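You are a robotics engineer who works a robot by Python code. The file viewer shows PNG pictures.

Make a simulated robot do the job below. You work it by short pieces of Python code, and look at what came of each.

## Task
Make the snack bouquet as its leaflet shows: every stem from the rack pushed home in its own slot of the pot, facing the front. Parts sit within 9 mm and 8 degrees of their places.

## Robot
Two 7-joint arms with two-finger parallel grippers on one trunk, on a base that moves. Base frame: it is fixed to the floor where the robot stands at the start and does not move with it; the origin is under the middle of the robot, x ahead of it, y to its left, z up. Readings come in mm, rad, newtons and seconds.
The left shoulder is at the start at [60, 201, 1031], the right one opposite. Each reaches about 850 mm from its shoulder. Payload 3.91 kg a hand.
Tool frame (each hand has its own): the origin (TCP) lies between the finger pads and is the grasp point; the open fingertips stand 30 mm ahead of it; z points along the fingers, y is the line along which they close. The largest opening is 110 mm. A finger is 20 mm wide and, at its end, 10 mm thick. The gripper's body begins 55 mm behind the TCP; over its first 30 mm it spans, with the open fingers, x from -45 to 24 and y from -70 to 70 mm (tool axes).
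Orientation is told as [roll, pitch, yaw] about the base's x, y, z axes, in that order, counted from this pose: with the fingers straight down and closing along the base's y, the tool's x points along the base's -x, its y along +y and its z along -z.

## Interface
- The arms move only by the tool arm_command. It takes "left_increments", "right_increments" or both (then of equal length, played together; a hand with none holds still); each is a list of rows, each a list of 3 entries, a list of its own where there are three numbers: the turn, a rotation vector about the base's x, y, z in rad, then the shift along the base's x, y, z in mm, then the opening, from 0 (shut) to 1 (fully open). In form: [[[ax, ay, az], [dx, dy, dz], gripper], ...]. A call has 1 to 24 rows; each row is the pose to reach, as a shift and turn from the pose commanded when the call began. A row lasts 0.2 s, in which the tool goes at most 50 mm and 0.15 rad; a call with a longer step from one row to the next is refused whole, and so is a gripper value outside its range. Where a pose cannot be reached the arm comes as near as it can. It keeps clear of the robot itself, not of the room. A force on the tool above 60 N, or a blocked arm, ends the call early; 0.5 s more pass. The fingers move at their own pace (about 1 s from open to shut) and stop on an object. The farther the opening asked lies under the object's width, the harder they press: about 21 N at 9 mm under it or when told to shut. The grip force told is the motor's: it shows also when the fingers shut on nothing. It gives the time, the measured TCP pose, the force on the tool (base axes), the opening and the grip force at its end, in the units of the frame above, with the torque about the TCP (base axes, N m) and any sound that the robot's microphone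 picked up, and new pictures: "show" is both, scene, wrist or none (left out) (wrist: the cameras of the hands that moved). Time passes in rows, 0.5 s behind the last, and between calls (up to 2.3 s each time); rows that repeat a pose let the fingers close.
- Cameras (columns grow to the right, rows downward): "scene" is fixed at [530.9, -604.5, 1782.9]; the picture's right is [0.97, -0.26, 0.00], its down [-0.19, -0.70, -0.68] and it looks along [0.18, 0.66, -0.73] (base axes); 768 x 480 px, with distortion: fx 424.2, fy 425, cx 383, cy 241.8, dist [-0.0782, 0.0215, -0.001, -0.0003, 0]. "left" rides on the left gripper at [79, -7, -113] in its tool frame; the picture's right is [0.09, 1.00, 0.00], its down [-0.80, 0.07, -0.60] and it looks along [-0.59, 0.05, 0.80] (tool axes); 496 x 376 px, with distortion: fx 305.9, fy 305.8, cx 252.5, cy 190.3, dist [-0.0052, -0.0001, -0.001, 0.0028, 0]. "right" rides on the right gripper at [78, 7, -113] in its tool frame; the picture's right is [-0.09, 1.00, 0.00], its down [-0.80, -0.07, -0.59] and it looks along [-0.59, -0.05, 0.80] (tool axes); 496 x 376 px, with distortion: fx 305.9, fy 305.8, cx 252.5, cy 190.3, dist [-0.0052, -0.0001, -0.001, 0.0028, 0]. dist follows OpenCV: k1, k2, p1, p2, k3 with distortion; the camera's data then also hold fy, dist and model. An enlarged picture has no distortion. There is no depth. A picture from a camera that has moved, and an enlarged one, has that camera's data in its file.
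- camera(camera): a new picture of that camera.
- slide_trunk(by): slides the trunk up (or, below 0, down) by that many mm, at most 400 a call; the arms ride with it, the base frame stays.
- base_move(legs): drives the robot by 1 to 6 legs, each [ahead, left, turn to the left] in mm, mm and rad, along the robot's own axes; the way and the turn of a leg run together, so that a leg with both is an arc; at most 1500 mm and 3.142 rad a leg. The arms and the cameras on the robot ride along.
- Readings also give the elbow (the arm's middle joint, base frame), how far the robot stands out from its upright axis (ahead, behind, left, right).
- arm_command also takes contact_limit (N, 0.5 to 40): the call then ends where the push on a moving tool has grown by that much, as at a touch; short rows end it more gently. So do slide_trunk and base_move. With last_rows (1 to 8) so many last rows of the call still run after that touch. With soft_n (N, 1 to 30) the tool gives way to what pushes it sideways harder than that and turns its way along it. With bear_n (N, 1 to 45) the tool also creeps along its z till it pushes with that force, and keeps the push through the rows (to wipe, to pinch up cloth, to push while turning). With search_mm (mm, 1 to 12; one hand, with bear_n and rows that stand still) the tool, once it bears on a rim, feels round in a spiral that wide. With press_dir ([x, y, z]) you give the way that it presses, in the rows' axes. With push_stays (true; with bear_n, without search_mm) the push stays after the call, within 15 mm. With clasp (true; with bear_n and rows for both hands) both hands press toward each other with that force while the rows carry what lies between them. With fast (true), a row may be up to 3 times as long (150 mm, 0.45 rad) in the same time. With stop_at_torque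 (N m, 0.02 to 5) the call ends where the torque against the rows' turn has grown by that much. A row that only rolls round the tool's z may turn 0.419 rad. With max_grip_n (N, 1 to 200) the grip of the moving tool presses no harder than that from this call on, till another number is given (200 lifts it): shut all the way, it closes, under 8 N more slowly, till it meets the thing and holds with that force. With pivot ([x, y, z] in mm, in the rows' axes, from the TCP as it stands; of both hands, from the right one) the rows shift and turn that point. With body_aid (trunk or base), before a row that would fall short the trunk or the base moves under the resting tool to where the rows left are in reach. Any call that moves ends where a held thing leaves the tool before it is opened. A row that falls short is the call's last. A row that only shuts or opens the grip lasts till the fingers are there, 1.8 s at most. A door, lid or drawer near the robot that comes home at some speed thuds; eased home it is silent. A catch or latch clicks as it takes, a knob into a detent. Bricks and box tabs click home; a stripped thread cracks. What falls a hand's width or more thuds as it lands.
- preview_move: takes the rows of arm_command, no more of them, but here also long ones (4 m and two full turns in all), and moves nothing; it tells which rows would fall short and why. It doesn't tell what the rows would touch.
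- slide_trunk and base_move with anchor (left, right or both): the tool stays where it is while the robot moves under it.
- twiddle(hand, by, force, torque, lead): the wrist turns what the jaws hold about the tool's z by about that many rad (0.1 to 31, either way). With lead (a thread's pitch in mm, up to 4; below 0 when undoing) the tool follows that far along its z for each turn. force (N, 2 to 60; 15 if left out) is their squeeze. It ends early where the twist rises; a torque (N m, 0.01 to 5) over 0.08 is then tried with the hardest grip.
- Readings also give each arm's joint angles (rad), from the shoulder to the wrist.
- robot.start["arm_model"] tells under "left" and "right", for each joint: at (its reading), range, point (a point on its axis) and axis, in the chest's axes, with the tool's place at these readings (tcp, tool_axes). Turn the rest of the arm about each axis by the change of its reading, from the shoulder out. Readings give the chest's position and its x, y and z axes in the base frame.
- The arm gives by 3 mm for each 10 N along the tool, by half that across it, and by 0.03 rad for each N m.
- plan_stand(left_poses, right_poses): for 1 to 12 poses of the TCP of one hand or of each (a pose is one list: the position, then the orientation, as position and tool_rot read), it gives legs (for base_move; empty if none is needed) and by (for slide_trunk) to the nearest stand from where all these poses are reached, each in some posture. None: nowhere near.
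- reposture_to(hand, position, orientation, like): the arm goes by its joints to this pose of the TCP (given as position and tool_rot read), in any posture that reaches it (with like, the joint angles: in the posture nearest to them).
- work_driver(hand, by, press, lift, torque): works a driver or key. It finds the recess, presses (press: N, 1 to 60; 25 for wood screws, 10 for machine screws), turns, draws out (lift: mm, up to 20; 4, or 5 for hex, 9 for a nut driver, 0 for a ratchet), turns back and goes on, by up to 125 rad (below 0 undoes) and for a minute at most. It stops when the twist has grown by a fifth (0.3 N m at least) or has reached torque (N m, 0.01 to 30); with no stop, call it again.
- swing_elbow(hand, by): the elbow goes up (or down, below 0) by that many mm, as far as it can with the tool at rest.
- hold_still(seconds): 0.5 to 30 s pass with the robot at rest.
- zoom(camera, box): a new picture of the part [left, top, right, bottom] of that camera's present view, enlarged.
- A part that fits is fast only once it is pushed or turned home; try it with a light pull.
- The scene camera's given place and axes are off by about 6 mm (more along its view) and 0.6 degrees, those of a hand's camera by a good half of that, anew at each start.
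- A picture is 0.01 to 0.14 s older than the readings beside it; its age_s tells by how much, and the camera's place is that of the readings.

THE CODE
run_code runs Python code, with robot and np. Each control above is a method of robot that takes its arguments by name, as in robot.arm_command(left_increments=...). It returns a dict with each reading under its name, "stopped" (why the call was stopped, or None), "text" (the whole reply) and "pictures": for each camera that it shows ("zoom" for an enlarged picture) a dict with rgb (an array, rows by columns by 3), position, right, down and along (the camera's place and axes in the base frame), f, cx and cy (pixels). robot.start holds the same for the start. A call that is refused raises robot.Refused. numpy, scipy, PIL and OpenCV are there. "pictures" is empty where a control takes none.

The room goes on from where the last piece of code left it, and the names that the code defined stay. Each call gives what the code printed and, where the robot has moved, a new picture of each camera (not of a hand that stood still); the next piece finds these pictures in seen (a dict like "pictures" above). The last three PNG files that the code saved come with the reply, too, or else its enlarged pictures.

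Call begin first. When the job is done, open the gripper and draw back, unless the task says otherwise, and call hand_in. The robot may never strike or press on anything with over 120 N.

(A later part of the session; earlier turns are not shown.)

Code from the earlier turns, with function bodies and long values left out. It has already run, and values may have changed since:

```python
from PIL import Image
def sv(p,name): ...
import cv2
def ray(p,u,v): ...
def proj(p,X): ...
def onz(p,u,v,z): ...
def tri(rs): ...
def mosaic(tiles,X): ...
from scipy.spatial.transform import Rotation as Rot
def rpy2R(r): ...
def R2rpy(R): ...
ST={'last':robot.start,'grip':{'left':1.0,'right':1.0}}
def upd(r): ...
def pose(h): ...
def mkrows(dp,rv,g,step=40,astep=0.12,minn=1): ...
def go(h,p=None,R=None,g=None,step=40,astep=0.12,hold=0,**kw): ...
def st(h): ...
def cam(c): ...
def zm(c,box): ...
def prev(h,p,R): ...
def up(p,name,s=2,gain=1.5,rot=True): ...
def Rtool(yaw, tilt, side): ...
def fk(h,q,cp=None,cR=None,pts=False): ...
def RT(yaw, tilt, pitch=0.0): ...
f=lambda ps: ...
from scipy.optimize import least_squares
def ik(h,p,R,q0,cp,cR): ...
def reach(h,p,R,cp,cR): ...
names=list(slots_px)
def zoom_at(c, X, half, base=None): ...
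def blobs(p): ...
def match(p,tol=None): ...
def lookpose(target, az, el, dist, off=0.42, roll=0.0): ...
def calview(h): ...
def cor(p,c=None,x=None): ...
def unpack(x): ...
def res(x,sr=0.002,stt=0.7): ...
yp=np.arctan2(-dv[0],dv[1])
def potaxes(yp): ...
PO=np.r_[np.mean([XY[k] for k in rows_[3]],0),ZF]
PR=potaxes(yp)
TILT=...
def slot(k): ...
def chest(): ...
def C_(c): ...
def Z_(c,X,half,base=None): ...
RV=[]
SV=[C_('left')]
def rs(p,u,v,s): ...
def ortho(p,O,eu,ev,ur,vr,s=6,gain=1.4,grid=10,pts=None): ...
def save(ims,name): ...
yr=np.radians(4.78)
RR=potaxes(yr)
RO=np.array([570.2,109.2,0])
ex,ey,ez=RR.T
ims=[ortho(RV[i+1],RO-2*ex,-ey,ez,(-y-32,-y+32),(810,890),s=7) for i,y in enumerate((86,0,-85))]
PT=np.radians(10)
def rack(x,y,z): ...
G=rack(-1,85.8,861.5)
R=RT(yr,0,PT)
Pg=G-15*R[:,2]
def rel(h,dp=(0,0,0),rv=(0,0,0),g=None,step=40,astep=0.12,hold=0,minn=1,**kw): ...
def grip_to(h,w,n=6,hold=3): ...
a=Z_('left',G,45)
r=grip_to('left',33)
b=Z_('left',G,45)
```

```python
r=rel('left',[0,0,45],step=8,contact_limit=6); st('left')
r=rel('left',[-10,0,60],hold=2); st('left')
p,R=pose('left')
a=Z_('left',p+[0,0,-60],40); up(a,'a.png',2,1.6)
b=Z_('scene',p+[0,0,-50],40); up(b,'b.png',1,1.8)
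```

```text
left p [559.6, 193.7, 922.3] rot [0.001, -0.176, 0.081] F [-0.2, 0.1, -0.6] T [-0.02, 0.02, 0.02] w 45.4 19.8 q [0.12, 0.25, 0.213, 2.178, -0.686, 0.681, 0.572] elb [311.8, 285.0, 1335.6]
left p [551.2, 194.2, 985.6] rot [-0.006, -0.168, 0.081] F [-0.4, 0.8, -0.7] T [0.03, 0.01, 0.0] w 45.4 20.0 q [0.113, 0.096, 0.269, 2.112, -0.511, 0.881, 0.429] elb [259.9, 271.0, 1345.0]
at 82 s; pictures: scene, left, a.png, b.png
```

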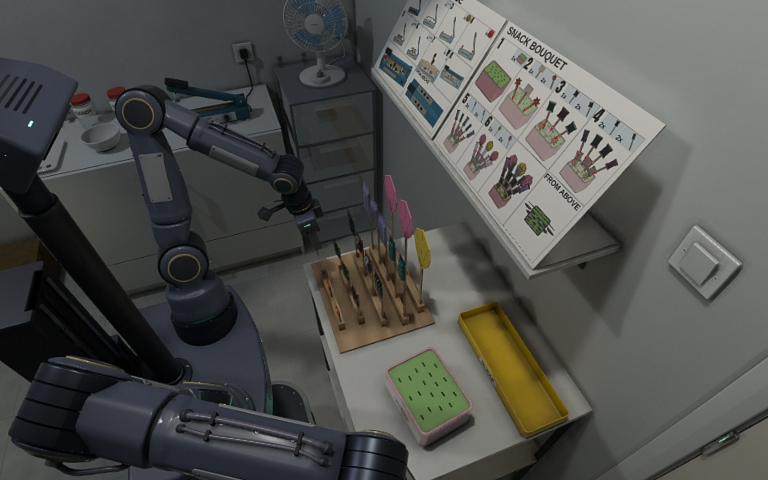

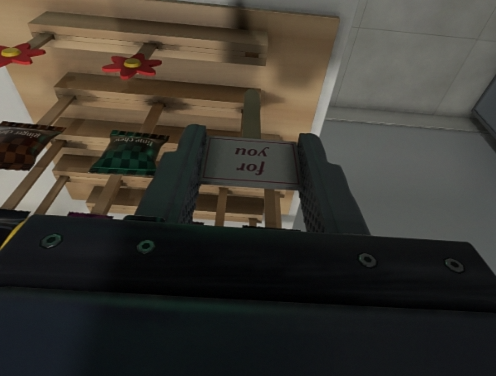

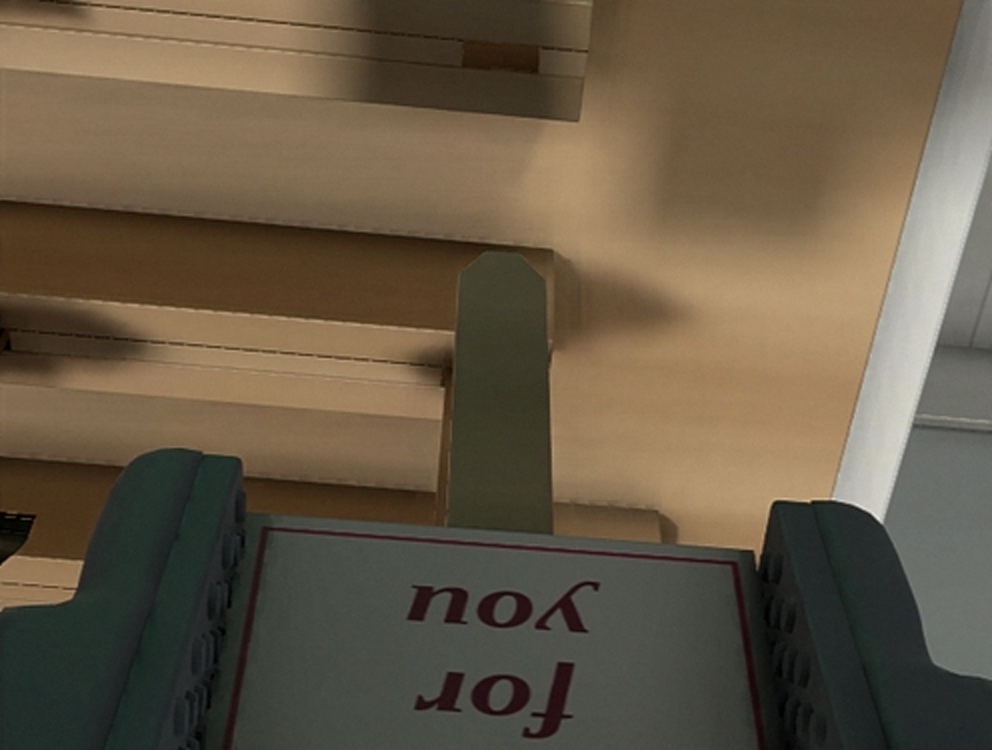

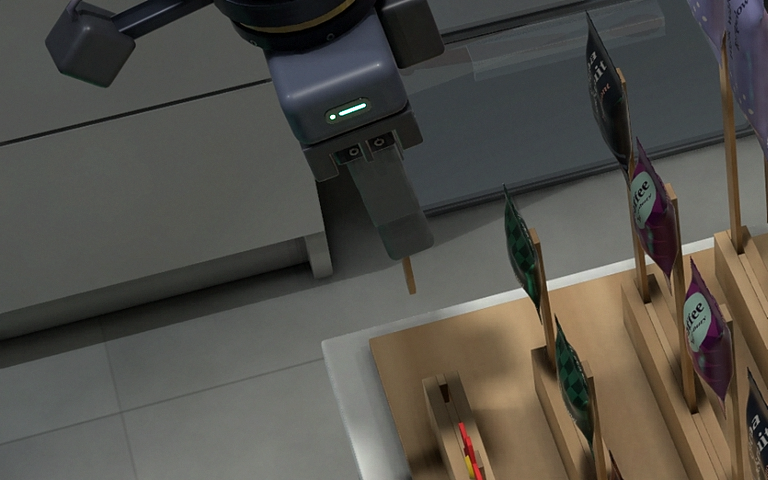

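```python
px,py,pz=PR.T
def sframe(k):
    t=np.radians(TILT[k]); ax=np.cos(t)*pz+np.sin(t)*py; lx=np.cos(t)*py-np.sin(t)*pz
    return slot(k),lx,ax
def refine(p,verbose=False):
    b=blobs(p)
    if len(b)==0: return p
    X=np.array([slot(k) for k in names]); d=np.linalg.norm(PO-p['position']); s=p['f']/d
    uv=proj(p,X); D=np.linalg.norm(uv[:,None]-b[None,:,:2],axis=2)
    idx=[i for i in range(18) if D[i].min()<3.5*s and names[i] not in DONE]
    if len(idx)<1: print('no slots'); return p
    obs=b[D[idx].argmin(1),:2]
    def f(x):
        r_=((proj(cor(p,p['cam'],x),X[idx])-obs)/s/0.1).ravel()
        return np.r_[np.sign(r_)*np.sqrt(np.log1p(r_**2)+1e-12),x[:3]/0.003,x[3:]/1.0]
    def f0(x): return np.r_[((proj(cor(p,p['cam'],x),X[idx])-obs)/s/0.3).ravel(),x[:3]/0.003,x[3:]/1.0]
    x=least_squares(f0,np.zeros(6),x_scale=[.001]*3+[1]*3,loss='soft_l1').x
    x=least_squares(f,x,x_scale=[.001]*3+[1]*3).x
    q=cor(p,p['cam'],x); e=np.linalg.norm(proj(q,X[idx])-obs,axis=1)/s
    if verbose: print(p['cam'],'slots',len(idx),'med err',np.median(e).round(2),'shift',np.round(np.median((proj(q,X[idx])-uv[idx])/s,0),2))
    return q
DONE=[]
def observe(h,k,dist=380,el=0.55,daz=0.0,dz=15):
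    S,lx,ax=sframe(k); az=yp+(np.pi/2 if h=='right' else -np.pi/2)+daz
    return lookpose(S+ax*dz,az,el,dist)
p,R=observe('right','1C'); print(p,R2rpy(R),reach('right',p,R,*chest()))
go('right',[640,-500,1090],rpy2R([0,-0.4,1.2]))
go('right',p,R); st('right')
S,lx,ax=sframe('1C'); R=RT(yp,0,PT)
go('left',[570,0,1020],R)
go('left',S+[-3,0,110],R,hold=2); st('left')
a=refine(Z_('left',S+[0,0,15],40),1); b=refine(Z_('right',S+[0,0,15],40),1)
up(a,'a.png',2,1.5); up(b,'b.png',2,1.5)
```

```text
[ 729.8734 -432.2683 1022.4196] [ 0.     -0.6008  1.8008] 586.0461403770702
right p [727.0, -431.0, 1020.4] rot [-0.002, -0.603, 1.796] F [0.4, -0.3, 1.1] T [-0.01, 0.03, 0.05] w 109.8 0.1 q [0.504, 0.653, -0.061, 0.929, 0.211, 1.752, -2.227] elb [473.0, -415.8, 1249.7]
left p [678.5, -240.0, 968.3] rot [0.003, -0.178, 0.233] F [0.5, 0.0, -0.2] T [0.03, 0.03, -0.02] w 45.4 20.2 q [-0.74, 1.192, 0.386, 0.913, -0.744, 1.363, 1.304] elb [483.5, 16.4, 1218.8]
left slots 9 med err 0.63 shift [-1.4   0.83]
right slots 7 med err 0.05 shift [ 1.6  -0.62]
at 89 s; pictures: scene, right, left, a.png, b.png
```

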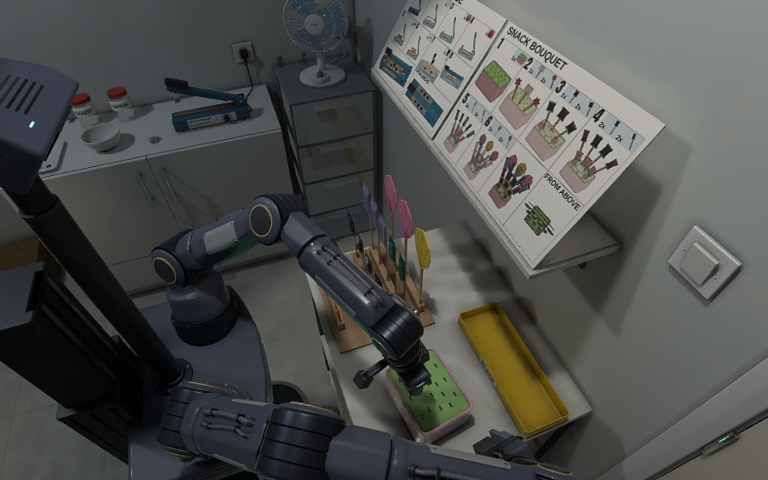

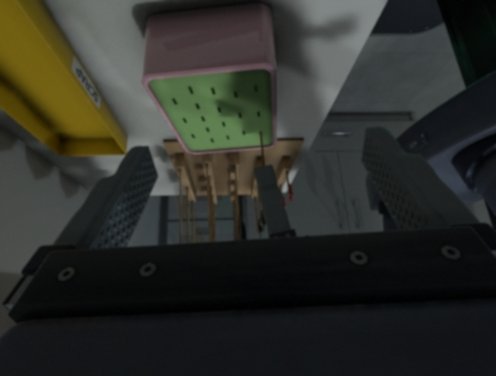

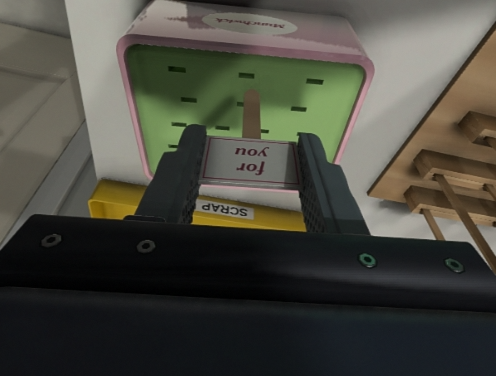

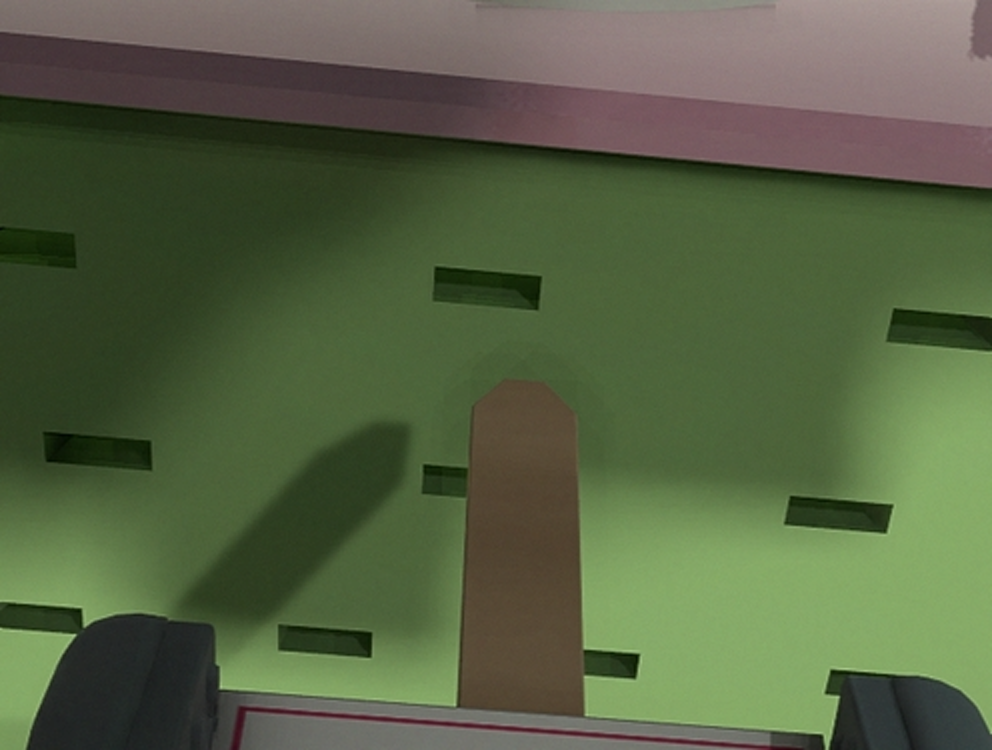

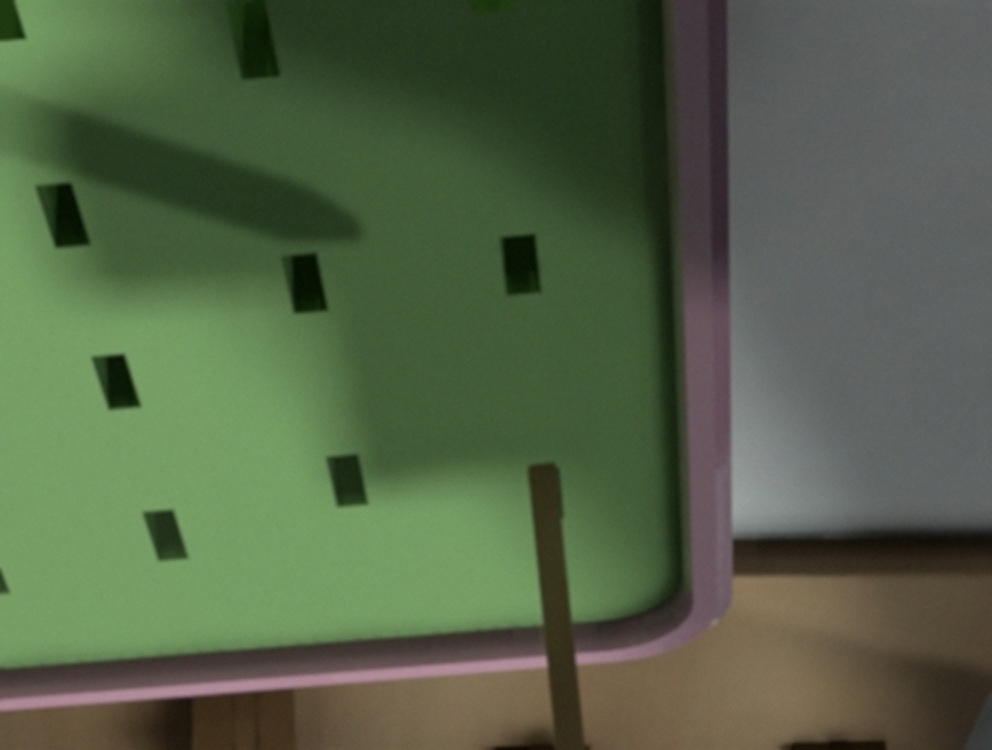

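```python
from scipy import ndimage as ndi
def samp(p,X):
    uv=proj(p,X).astype('float32'); return cv2.remap(np.asarray(p['rgb']).astype('float32'),uv[...,0],uv[...,1],cv2.INTER_CUBIC,borderMode=cv2.BORDER_REPLICATE)
def plane(p,O,eu,ev,us,vs):
    U,Vv=np.meshgrid(us,vs); return samp(p,np.array(O)+U[...,None]*np.array(eu)+Vv[...,None]*np.array(ev))
SW=4.0
def findslot(p,k,rng=3.5):
    s=10; us=np.arange(-12,12.01,.1); vs=np.arange(-8,8.01,.1)
    im=plane(p,slot(k),py,px,us,vs); g=np.log(np.maximum(im[...,1],0)+8); g=ndi.gaussian_filter(g,1.5)
    gv,gu=np.gradient(g); hl=int(round(11.1/np.cos(np.radians(TILT[k]))/2*s)); hw=int(round(SW/2*s))
    gv=np.tanh(gv*12); gu=np.tanh(gu*12)
    gv2,gu2=np.gradient(g)
    A=ndi.uniform_filter1d(gv+4*gv2,2*hl-10,axis=1); B=ndi.uniform_filter1d(gu+4*gu2,2*hw-8,axis=0)
    e=[np.roll(A,-hw,0),-np.roll(A,hw,0),np.roll(B,-hl,1),-np.roll(B,hl,1)]
    sc_=sum(e); n=int(rng*s); sub=sc_[80-n:80+n+1,120-n:120+n+1]; i,j=np.unravel_index(sub.argmax(),sub.shape)
    w=np.clip(sub-0.85*sub.max(),0,None); lab,_=ndi.label(w>0); w=w*(lab==lab[i,j]); ci,cj=ndi.center_of_mass(w)
    return np.array([(ci-n)/s,(cj-n)/s]), min(x[80-n+i,120-n+j] for x in e)
def anchor(p,k,use=None):
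    d,q=findslot(p,use or k); p=dict(p); p['position']=p['position']-d[0]*px-d[1]*py; return p,d,q
def brown(im):
    im=ndi.gaussian_filter(im,(1.2,1.2,0)); return (im[...,0]-im[...,1])/(im[...,0]+im[...,1]+12)
def findtip(p,O,eu,ev,w,h0,ur=7,hr=9,up_=(7,15)):
    # band of width w ending near v=h0; returns u centre, v bottom, quality
    us=np.arange(-ur-8,ur+8.01,.1); vs=np.arange(h0-hr-4,h0+hr+up_[1]+2,.1)
    im=plane(p,O,eu,ev,us,vs); B=np.tanh((brown(im)+0.035)/0.07)
    def box(a,b,c,d):
        S_=np.zeros_like(B); K=ndi.uniform_filter(B,(max(1,int((b-a)*10)),max(1,int((d-c)*10))),mode='nearest')
        return ndi.shift(K,(-(a+b)*5,-(c+d)*5),order=1,mode='nearest')
    hw=w/2; tw=min(hw,1.6)
    side=(box(*up_,-hw,-hw+1)-box(*up_,-hw-1,-hw)+box(*up_,hw-1,hw)-box(*up_,hw,hw+1))/2
    bot=box(0,1,-tw,tw)-box(-1,0,-tw,tw); bot2=box(0,4,-tw,tw)-box(-4,0,-tw,tw)
    sc_=side+bot+0.5*bot2; m=(np.abs(us)[None]<=ur)&(np.abs(vs-h0)[:,None]<=hr); sc_=np.where(m,sc_,-9)
    i,j=np.unravel_index(sc_.argmax(),sc_.shape)
    ww=np.clip(sc_-0.9*sc_.max(),0,None); lab,_=ndi.label(ww>0); ww=ww*(lab==lab[i,j]); ci,cj=ndi.center_of_mass(ww)
    return us[0]+cj/10, vs[0]+ci/10, (round(float(side[i,j]),2),round(float(bot[i,j]),2))
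def rayto(p,X): d=X-p['position']; return p['position'],d/np.linalg.norm(d)
for q in (a,b):
    for k in ('1C','2L','2R','2C','3b'): print(q['cam'],k,findslot(q['raw'],k))
S,lx,ax=sframe('1C')
A_,d,_=anchor(a['raw'],'1C'); B_,d2,_=anchor(b['raw'],'1C')
print(findtip(A_,S-1.5*px,lx,ax,10,24)); print(findtip(B_,S,px,ax,3,24))
save([ortho(A_,S-1.5*px,lx,ax,(-15,15),(-12,50),s=10,grid=5),ortho(B_,S,px,ax,(-15,15),(-12,50),s=10,grid=5),ortho(A_,S,py,px,(-10,10),(-8,8),s=20,grid=2)],'a.png')
```

```text
left 1C (array([ 0.8427, -1.3655]), np.float32(1.076112))
left 2L (array([ 0.8303, -1.0521]), np.float32(1.5513483))
left 2R (array([ 1.0886, -1.5587]), np.float32(1.1848842))
left 2C (array([ 0.9719, -1.2995]), np.float32(0.0012070409))
left 3b (array([ 1.0439, -1.1424]), np.float32(-0.027184617))
right 1C (array([-1.6643, -0.6164]), np.float32(0.74565035))
right 2L (array([-1.7007, -0.6632]), np.float32(0.8296563))
right 2R (array([-1.4775, -0.8265]), np.float32(0.0704893))
right 2C (array([-1.5537, -0.7043]), np.float32(0.93706423))
right 3b (array([-1.5475, -0.7244]), np.float32(1.0044473))
(np.float64(4.352994091805527), np.float64(21.29245221656824), (1.43, 1.3))
(np.float64(-1.0442021696413182), np.float64(24.37088780622946), (1.04, 1.0))
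at 89 s; pictures: a.png
```

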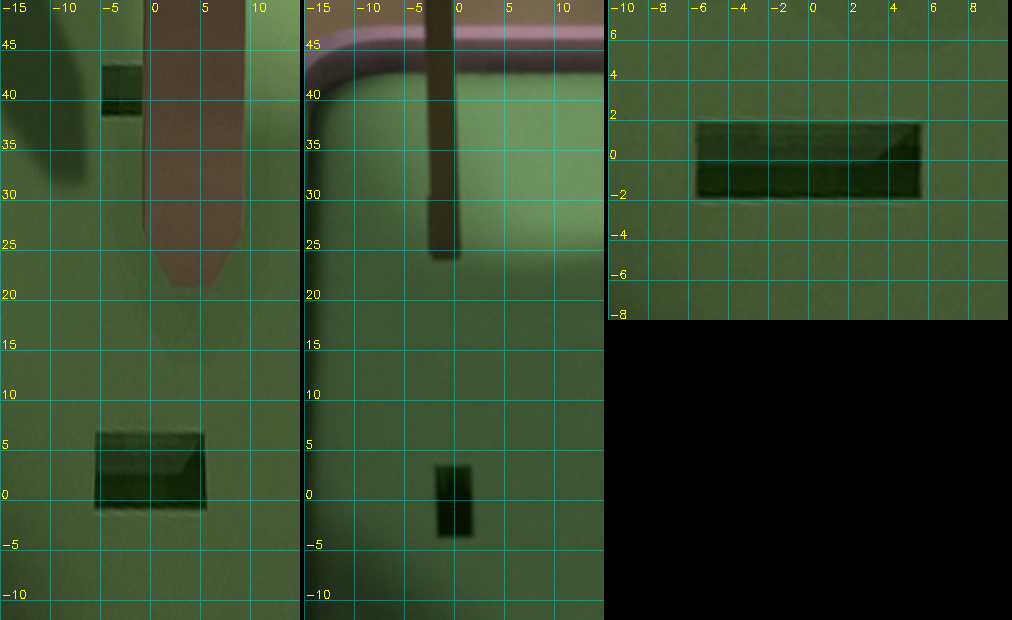

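```python
SW=3.8
def findlean(p,O,eu,ev,w,u0,v0,Lv):
    vs=np.arange(v0+8,v0+Lv,.5); us=np.arange(u0-16,u0+16.01,.1)
    im=np.log(np.maximum(plane(p,O,eu,ev,us,vs),0)+10); im=ndi.gaussian_filter(im,(1,1.5,0))
    Gm=np.tanh(np.linalg.norm(np.gradient(im,axis=1),axis=2)*15)
    best=(-1,0,0); ii=np.arange(len(vs))
    for th in np.radians(np.arange(-4,4.01,.1)):
        for du in np.arange(-.4,.41,.1):
            c=(16+du+th*(vs-v0-11))*10
            s_=sum(ndi.map_coordinates(Gm,[ii,c+sg*w*5],order=1,mode='nearest').mean() for sg in(-1,1))/2
            if s_>best[0]: best=(s_,th,du)
    return best[1],round(float(best[0]),2)
def other(h): return 'right' if h=='left' else 'left'
def measure(h,k,h0,Lv=40,guess=(0,0),show=True,name='a.png',use=(None,None),half=None):
    S,lx,ax=sframe(k); o=other(h); half=half or max(40,(h0+Lv)*0.62)
    a=Z_(h,S+ax*(h0+Lv)*0.4,half*0.8); b=Z_(o,S+ax*(h0+Lv)*0.45,half)
    A,d1,q1=anchor(a,k,use[0]); B,d2,q2=anchor(b,k,use[1]); sg=np.sign((B['position']-S)@lx)
    T=np.array([guess[0],guess[1],h0],float)
    for it in range(2):
        Of=S+px*(T[0]-1.5)+lx*T[1]; Os=S+lx*T[1]+px*T[0]
        us_,vs_,qs=findtip(B,Os,px,ax,3,T[2],ur=7 if it==0 else 2,hr=9 if it==0 else 4)
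        Of=Of+px*us_
        uf,vf,qf=findtip(A,Of,lx,ax,10,T[2] if it else vs_,ur=7 if it==0 else 2,hr=9 if it==0 else 5)
        r1=rayto(A,Of+lx*uf+ax*vf); r2=rayto(B,Os+px*us_+ax*vs_)
        X,e=tri([(r1[0]+1.5*px,r1[1]),(r2[0]-2*sg*lx,r2[1])])
        T=np.array([(X-S)@px,(X-S)@lx,(X-S)@ax])
        # x from the side view, l from the front view
        o2,d2_=r2; t=(T[1]-(o2-S)@lx)/(d2_@lx); T[0]=(o2+t*d2_-S)@px
    Of=S+px*(T[0]-1.5); Os=S+lx*T[1]
    lp,ql=findlean(B,Os,px,ax,3,T[0],T[2],Lv); lr,qr=findlean(A,Of,lx,ax,10,T[1],T[2],Lv)
    print(k,'tip x,l,h',T.round(2),'gap',e[0],'lean x,l deg',np.degrees([lp,lr]).round(1),(ql,qr),'q',qs,qf,'slot',d1.round(1),round(float(q1),2),d2.round(1),round(float(q2),2))
    if show:
        top=T[2]+Lv; s=min(8,520/(top+12)); ims=[]
        for P_,O_,eu,u in ((A,Of,lx,T[1]),(B,Os,px,T[0])):
            im=ortho(P_,O_,eu,ax,(-20,20),(-12,top),s=s,grid=10,gain=1.6)
            cv2.drawMarker(im,(int((u+20)*s),int((top-T[2])*s)),(255,0,0),cv2.MARKER_CROSS,14,1); ims.append(im)
        save(ims,name)
    MS['last']=(A,B); return T,lp,lr
MS={}
def adjust(h,k,T,hnew,lp=0,lr=0,**kw):
    S,lx,ax=sframe(k); Tw=S+px*T[0]+lx*T[1]+ax*T[2]; p,R=pose(h)
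    d=ax+lp*px+lr*lx; d/=np.linalg.norm(d); rv=np.cross(d,ax); Q=Rot.from_rotvec(rv).as_matrix()
    pn=S+ax*hnew+Q@(p-Tw)
    return rel(h,pn-p,rv,step=10,hold=2,minn=2,**kw)
T,lp,lr=measure('left','1C',24,Lv=45,guess=(-1,4))
adjust('left','1C',T,8,lp,0); st('left')
T,lp,lr=measure('left','1C',8,Lv=45,name='b.png')
rel('left',hold=3); st('left')
T,lp,lr=measure('left','1C',8,Lv=45,show=False)
```

```text
1C tip x,l,h [-0.95  4.28 23.11] gap 0.02 lean x,l deg [-1.9  0.7] (0.82, 0.9) q (0.97, 0.95) (1.48, 1.33) slot [ 0.8 -1.3] 1.14 [-1.7 -0.6] 0.8
left p [682.7, -245.7, 953.3] rot [0.006, -0.14, 0.224] F [-0.1, -0.6, 0.6] T [0.02, 0.0, -0.01] w 45.4 20.2 q [-0.731, 1.243, 0.391, 0.857, -0.726, 1.374, 1.267] elb [489.9, 11.8, 1208.1]
1C tip x,l,h [-0.11 -2.03  7.97] gap 0.11 lean x,l deg [0.  0.2] (0.89, 0.83) q (1.19, 0.76) (1.57, 1.43) slot [0.6 1.1] 0.36 [-2.5  0.5] 0.9
left p [682.8, -245.6, 953.3] rot [0.006, -0.14, 0.224] F [0.1, 0.6, 0.2] T [0.0, -0.02, -0.02] w 45.4 20.0 q [-0.731, 1.243, 0.391, 0.857, -0.726, 1.374, 1.267] elb [489.9, 11.8, 1208.1]
1C tip x,l,h [-0.06 -1.95  7.93] gap 0.08 lean x,l deg [0.  0.2] (0.88, 0.83) q (1.18, 0.75) (1.58, 1.42) slot [0.5 1. ] 0.53 [-2.5  0.4] 0.93
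at 91 s; pictures: scene, left, a.png, b.png
```

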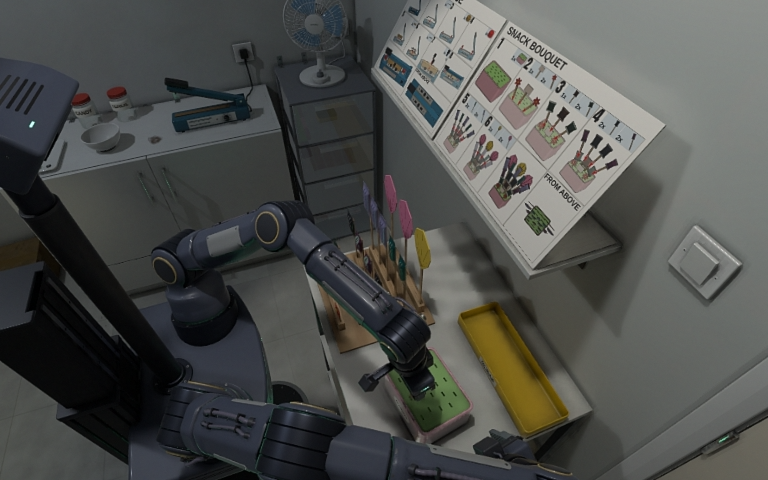

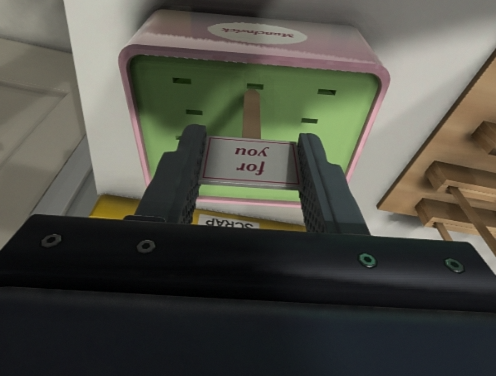

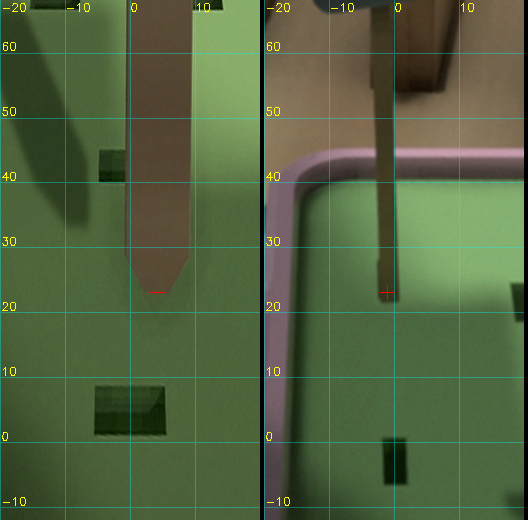

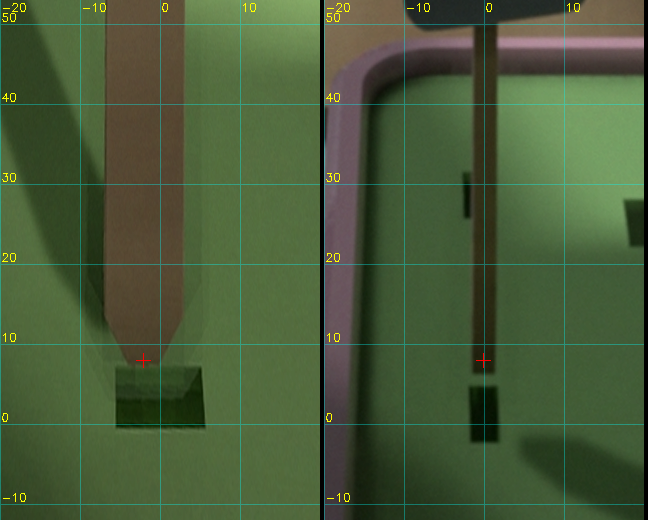

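```python
adjust('left','1C',T,6); st('left')
T,lp,lr=measure('left','1C',6,Lv=42,use=('1L',None))
adjust('left','1C',T,3); st('left')
T,lp,lr=measure('left','1C',3,Lv=42,use=('1L','2C'),name='b.png')
```

```text
left p [683.8, -244.1, 950.5] rot [0.006, -0.14, 0.224] F [0.7, 0.3, 0.7] T [-0.01, 0.02, 0.03] w 45.4 19.9 q [-0.724, 1.239, 0.389, 0.873, -0.726, 1.363, 1.269] elb [490.9, 12.2, 1208.0]
1C tip x,l,h [0.85 1.17 4.75] gap 1.12 lean x,l deg [0. 0.] (0.93, 0.83) q (1.19, 0.63) (1.47, 1.41) slot [1.8 0.7] 0.01 [-2.6  0.3] 0.98
left p [681.8, -243.5, 948.9] rot [0.006, -0.14, 0.224] F [-0.6, -0.2, 0.2] T [0.0, -0.01, -0.02] w 45.4 20.8 q [-0.726, 1.237, 0.389, 0.876, -0.726, 1.36, 1.272] elb [490.9, 12.2, 1208.0]
1C tip x,l,h [-0.38  0.51  4.58] gap 0.22 lean x,l deg [0.5 0.3] (0.93, 0.79) q (1.19, 0.69) (1.57, 1.46) slot [0.4 0.3] 0.03 [-2.5  0.3] 0.91
at 93 s; pictures: scene, left, a.png, b.png
```

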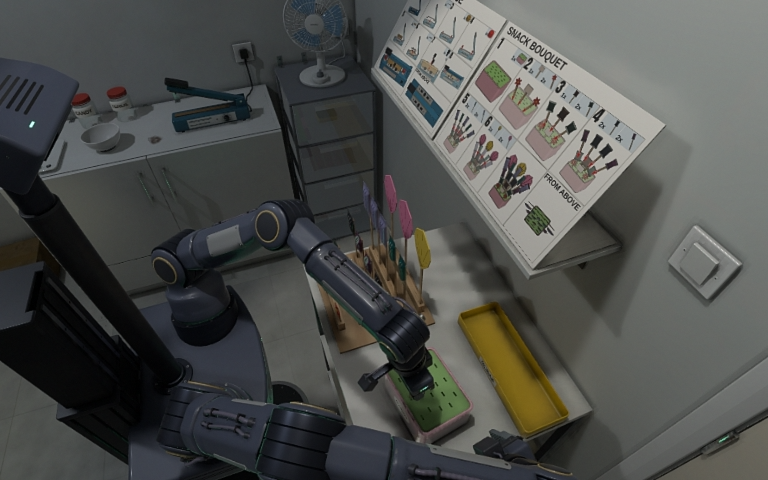

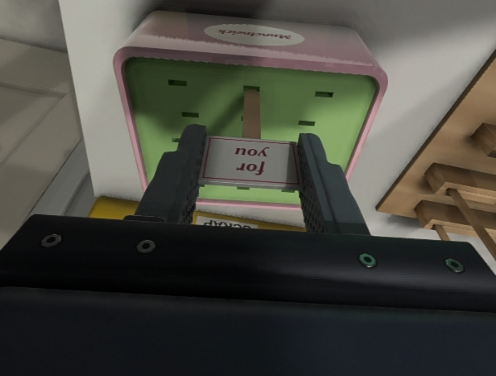

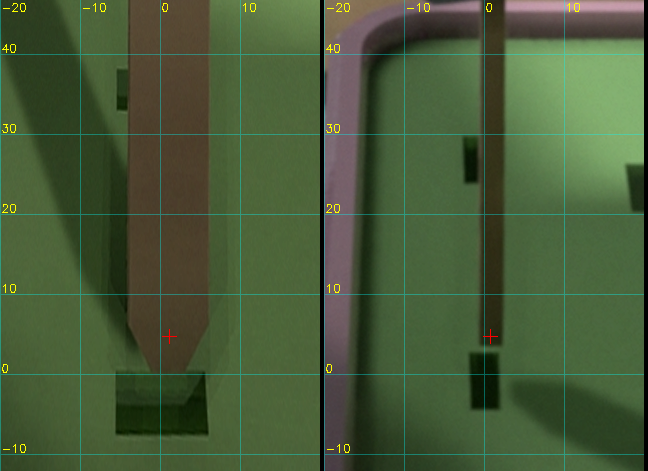

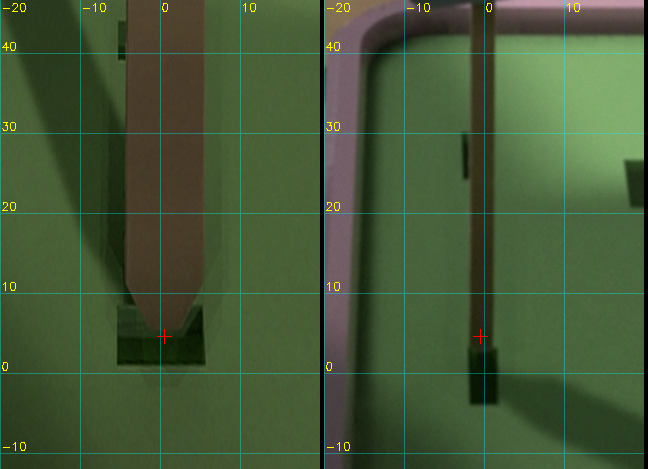

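```python
def mf(h):
    r=rel(h,hold=3); F=np.array(r[h+'_mean force']); return F
def push(h,k,d,dx=0,dl=0,lim=3,step=2,**kw):
    S,lx,ax=sframe(k); p0=pose(h)[0]
    r=rel(h,-ax*d+px*dx+lx*dl,step=step,contact_limit=lim,hold=3,**kw); p1=pose(h)[0]
    F=np.array(r.get(h+'_mean force',r[h+'_force'])); B=np.array([px,lx,ax])
    print('moved',(B@(p1-p0)).round(1),'F',(B@F).round(1),'T',(B@np.array(r[h+'_ft_torque'])).round(2),'tcp',(B@(p1-S)).round(1),'w',r[h+'_width'])
    return r
push('left','1C',1.5,dx=0.3,dl=-0.3)
push('left','1C',12)
b=Z_('right',S+ax*15,40); up(b,'a.png',1.5,1.5)
```

```text
moved [ 1.7 -0.4 -1.1] F [-0.1  0.1 -0.2] T [-0.01  0.    0.01] tcp [-2.1 -0.5 90.4] w 45.4
moved [  1.3  -0.1 -10.9] F [-0.8  0.4 -0.1] T [0.01 0.09 0.02] tcp [-0.8 -0.6 79.5] w 45.4
at 96 s; pictures: scene, left, a.png
```

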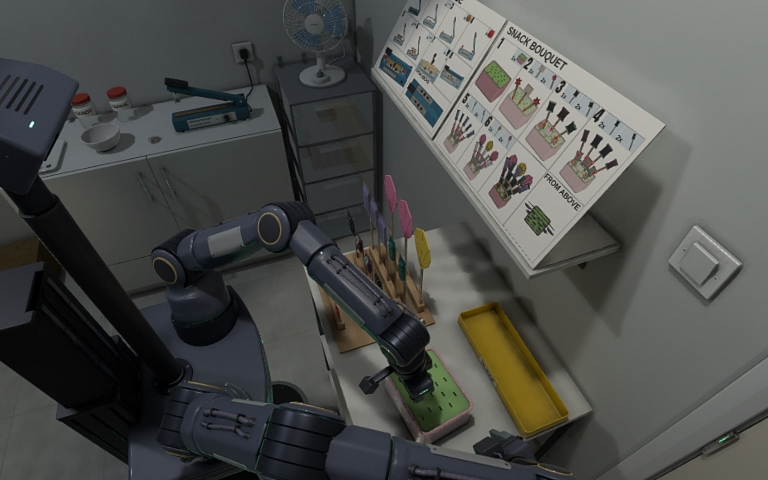

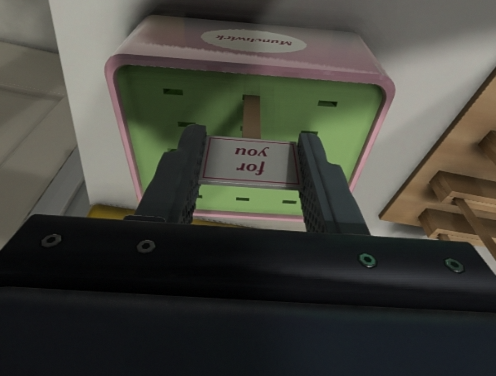

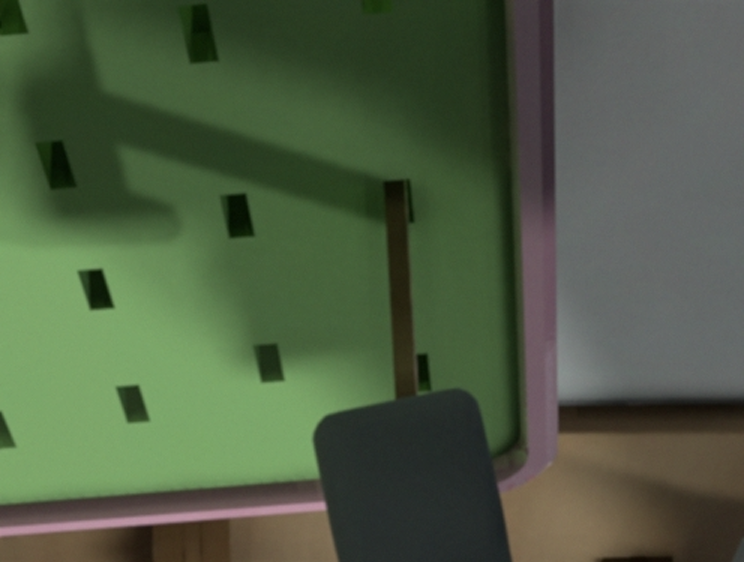

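```python
r=push('left','1C',8,dx=-0.8,dl=0.3)
for i in range(4):
    r=push('left','1C',6,lim=4)
    if r['stopped']: break
print(r['text'][:600])
b=Z_('right',S+ax*15,40); up(b,'a.png',1.5,1.5)
```

```text
moved [-2.1 -0.2 -8.1] F [ 0.  -0.1 -0.4] T [ 0.01 -0.02 -0.01] tcp [-2.9 -0.9 71.4] w 45.4
moved [ 0.7 -0.3 -6. ] F [0.1 0.2 0. ] T [-0.02  0.   -0.02] tcp [-2.3 -1.1 65.4] w 45.4
moved [ 0.8  0.8 -5.3] F [-0.1  0.4 -0. ] T [ 0.02 -0.01  0.  ] tcp [-1.5 -0.3 60.1] w 45.4
moved [-1.   0.6 -6.3] F [ 0.6  0.5 -0.2] T [-0.01 -0.07  0.05] tcp [-2.4  0.3 53.8] w 45.4
moved [-0. -1. -5.] F [0.1 0.  0. ] T [ 0.02 -0.    0.03] tcp [-2.5 -0.7 48.8] w 45.4
clock: 103.6
left_position: [683.2, -243.7, 906.2]
left_tool_rot: [0.004, -0.139, 0.223]
left_force: [0.8, -0.1, -0.1]
left_mean force: [0.06, 0.04, 0.05]
left_ft_torque: [0.02, 0.0, 0.03]
left_width: 45.4
left_finger_force: 20.0
left_joint angles: [-0.7, 1.292, 0.387, 0.927, -0.764, 1.271, 1.311]
left_elbow: [504.6, 10.1, 1191.6]
right_position: [728.7, -432.1, 1021.0]
right_tool_rot: [-0.001, -0.604, 1.797]
right_force: [-0.1, 0.0, 0.2]
right_mean force: [0.03, 0.37, 0.09]
right_ft_torque: [0.01, 0.0, 0.02]
right_width: 109.8
right_finger_force: 0.1
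right_joint angles: [0.503, 0.649, -0.061,
at 104 s; pictures: scene, left, a.png
```

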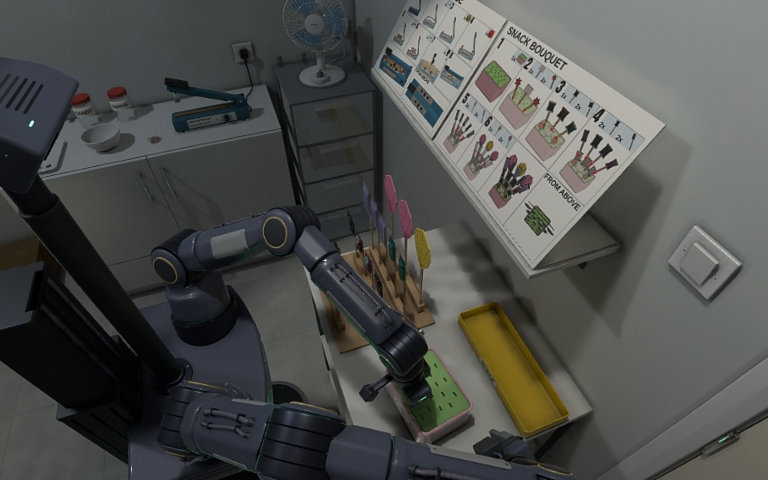

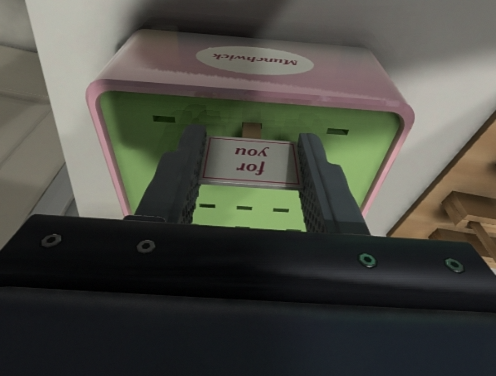

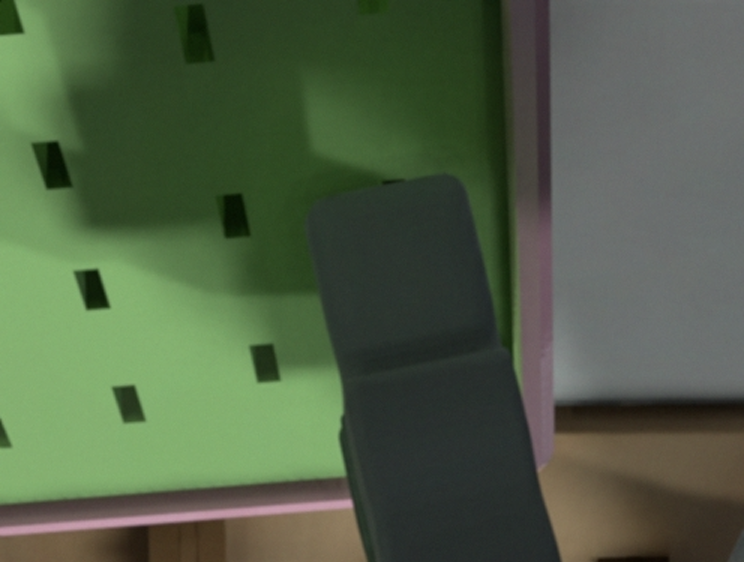

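```python
for i in range(6):
    r=push('left','1C',2,lim=6,step=1)
    if r['stopped'] or r['left_mean force'][2]>5: break
print(r['text'][:400]); print(r['text'][-500:])
```

```text
moved [-0.1  0.1 -3.2] F [ 0.2 -0.8  0.2] T [-0.05  0.   -0.02] tcp [-2.5 -0.6 45.6] w 45.4
moved [ 0.2 -0.  -0.1] F [-0.8 -0.3  4.3] T [0.01 0.08 0.01] tcp [-2.3 -0.6 45.5] w 45.4
moved [-0.4 -0.1  0. ] F [-0.2  0.6  7.8] T [ 0.04 -0.04  0.  ] tcp [-2.8 -0.7 45.5] w 45.4
clock: 107.2
left_position: [682.9, -243.8, 902.9]
left_tool_rot: [0.006, -0.144, 0.227]
left_force: [0.1, 0.1, 7.3]
left_mean force: [-0.35, 0.58, 7.83]
left_ft_torque: [0.05, -0.03, 0.0]
left_width: 45.4
left_finger_force: 19.7
left_joint angles: [-0.7, 1.293, 0.384, 0.934, -0.766, 1.262, 1.314]
left_elbow: [501.9, 7.3, 1193.1]
right_position: [728.6, -432.0, 1020.9]
right_tool_rot: [-0.001, -0.
torque: [0.0, 0.01, 0.02]
right_width: 109.8
right_finger_force: 0.1
right_joint angles: [0.503, 0.651, -0.061, 0.934, 0.211, 1.749, -2.227]
right_elbow: [470.3, -419.6, 1252.5]
left joints allow a turn about the tool's z of: [4.363, -2.269]
trunk travel left (down, up): [-475.0, 115.0]
robot x, y, heading: [200.8, -52.8, 0.091]
stands out: [568.0, 287.0, 297.0, 603.0]
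chest position: [199.8, -56.3, 1031.9]
chest axes: [[0.9956, 0.0939, -0.0018], [-0.0939, 0.9956, 0.0016], [0.002, -0.0014, 1.0]]
at 107 s; pictures: scene
```

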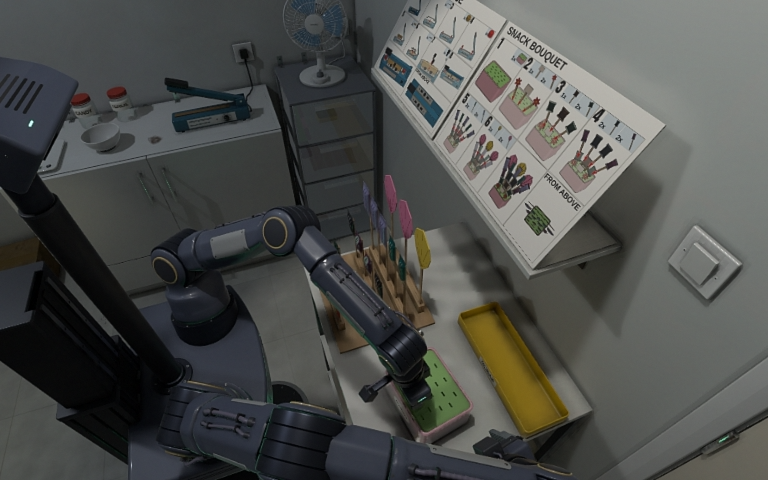

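```python
for i in range(5):
    r=push('left','1C',-1.5,lim=6,step=1)
    if r['left_mean force'][2]<-2: break
```

```text
moved [ 0.3 -0.3  0. ] F [-0.6  0.8  4.2] T [ 0.05  0.04 -0.02] tcp [-2.4 -1.  45.5] w 45.4
moved [0.3 0.2 0. ] F [-0.7  0.2  2.9] T [-0.    0.07 -0.02] tcp [-2.2 -0.7 45.5] w 45.4
moved [-0.2 -0.4 -1.1] F [-0.  -0.2  0.3] T [0.   0.01 0.  ] tcp [-2.4 -1.1 44.4] w 45.4
moved [0.3 0.1 2.3] F [-1.2 -0.4 -0.2] T [-0.02  0.05 -0.03] tcp [-2.  -1.  46.7] w 45.4
moved [-0.  -0.1  2.8] F [-0.9  0.1 -0.2] T [-0.01  0.01 -0.03] tcp [-2.  -1.1 49.5] w 45.4
at 113 s; pictures: scene, left
```

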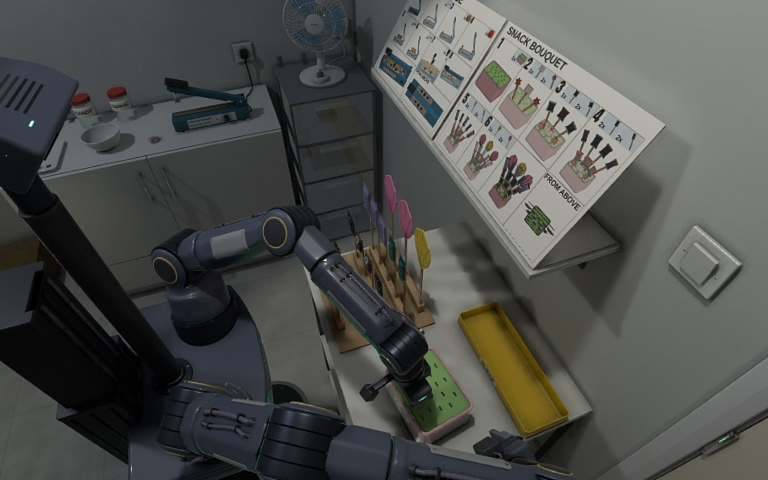

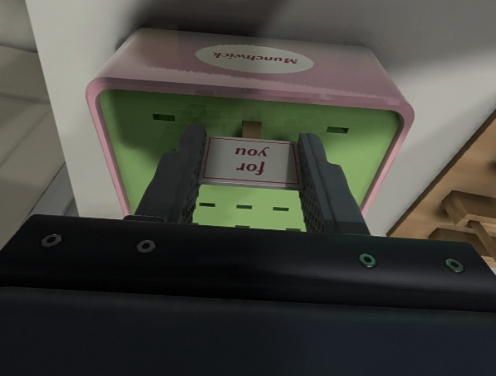

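```python
r=push('left','1C',4,dx=-0.5,lim=6,step=1)
ims=[]
for i in range(9):
    r=push('left','1C',1.5,lim=10,step=1)
    if i in (0,) or r['left_mean force'][2]>17:
        a=Z_('left',S+ax*12,30); A,d,q=anchor(a,'1C','1L'); ims.append(ortho(a,S-3.5*px,lx,ax,(-30,30),(-10,55),s=8,grid=5))
    if r['stopped'] or r['left_mean force'][2]>17: break
save(ims,'a.png')
```

```text
moved [-1.8 -0.2 -5.3] F [ 0.6 -0.9  2.5] T [-0.05 -0.06  0.01] tcp [-3.8 -1.3 44.2] w 45.4
moved [-0.4 -0.1  0. ] F [ 1.5 -0.3  4.7] T [-0.01 -0.15 -0.03] tcp [-4.3 -1.4 44.2] w 45.4
moved [ 0.2 -0.3  0. ] F [-0.1  0.9  8.2] T [ 0.09 -0.02 -0.02] tcp [-4.  -1.6 44.2] w 45.4
moved [0.1 0.1 0. ] F [-0.6  1.  10. ] T [ 0.03  0.01 -0.01] tcp [-3.9 -1.6 44.2] w 45.4
moved [-0.3 -0.1 -0.1] F [ 0.3  1.2 12.3] T [ 0.11 -0.08  0.  ] tcp [-4.2 -1.7 44.1] w 45.4
moved [ 0.5 -0.1  0. ] F [-1.   1.3 16.3] T [ 0.07  0.02 -0.03] tcp [-3.8 -1.8 44.1] w 45.4
moved [-0.3 -0.3  0.9] F [-0.2  0.8 17.6] T [ 0.05 -0.06 -0.01] tcp [-4.  -2.2 45. ] w 45.4
at 122 s; pictures: scene, left, a.png
```

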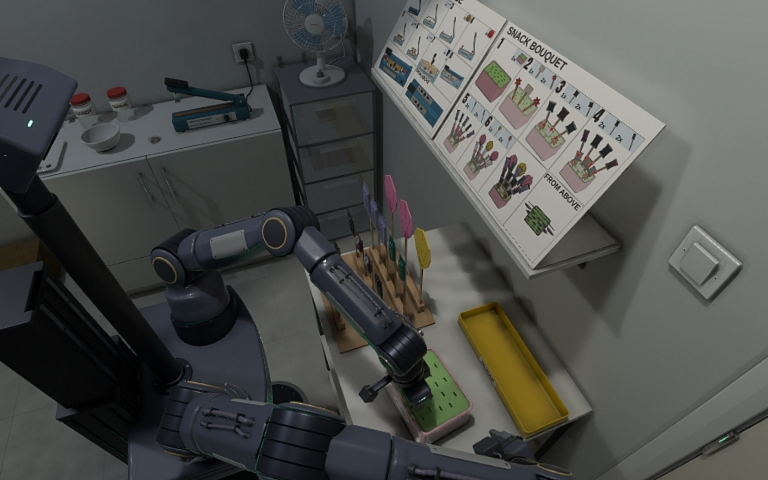

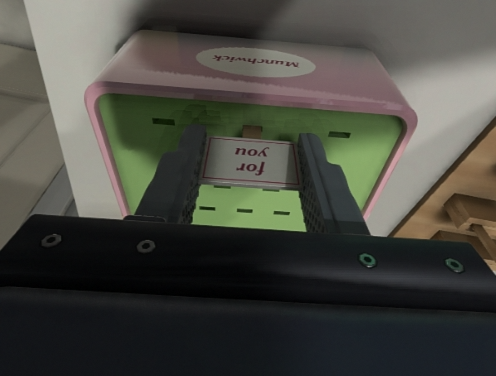

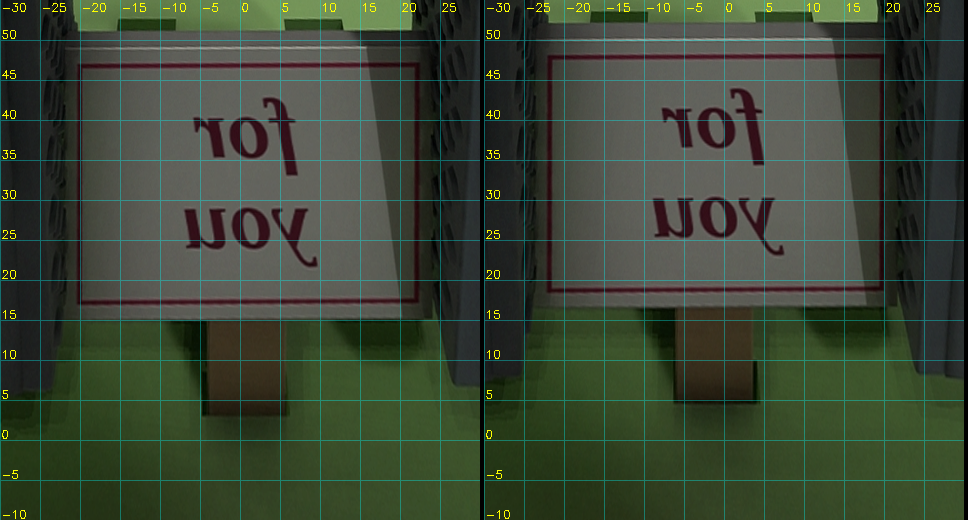

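```python
r=push('left','1C',-9,lim=30,step=2)
for i in range(3):
    r=push('left','1C',-1.5,lim=6,step=1)
    if r['left_mean force'][2]<-2: break
r=push('left','1C',10,lim=5,step=1)
if r['left_mean force'][2]<4: r=push('left','1C',2,lim=5,step=1)
r=push('left','1C',-2,lim=30,step=1)
grip_to('left',54,n=4,hold=3); st('left')
rel('left',ax*70,step=15,contact_limit=4,hold=1); st('left')
DONE.append('1C')
b=Z_('right',S+ax*20,45); up(b,'a.png',1.5,1.5)
```

```text
moved [-0.2 -0.3  0.1] F [1.6 0.1 2.7] T [-0.04 -0.12  0.  ] tcp [-4.2 -2.4 45.1] w 45.4
moved [0.  0.5 0.1] F [ 1.8 -0.8  0.1] T [-0.05 -0.1   0.03] tcp [-4.2 -1.9 45.2] w 45.4
moved [0.9 0.6 2.3] F [ 1.1 -0.2 -0.2] T [ 0.04 -0.11  0.04] tcp [-3.3 -1.3 47.5] w 45.4
moved [-0.5  1.4  2.1] F [ 1.4 -0.5 -0.7] T [-0.05 -0.1   0.02] tcp [-3.8  0.2 49.6] w 45.4
STOPPED stopped in row 8 (left hand): the force on the tool changed by as much as was asked; the commanded pose now lies on the row's line, as far along as the tool got
moved [ 1.1 -1.5 -3.7] F [2.7 0.3 0.2] T [ 0.   -0.11 -0.04] tcp [-2.7 -1.3 45.9] w 45.4
Traceback (most recent call last):
  File "code33", line 6, in <module>
    if r['left_mean force'][2]<4: r=push('left','1C',2,lim=5,step=1)
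       ~^^^^^^^^^^^^^^^^^^^
KeyError: 'left_mean force'
at 130 s; pictures: scene
```

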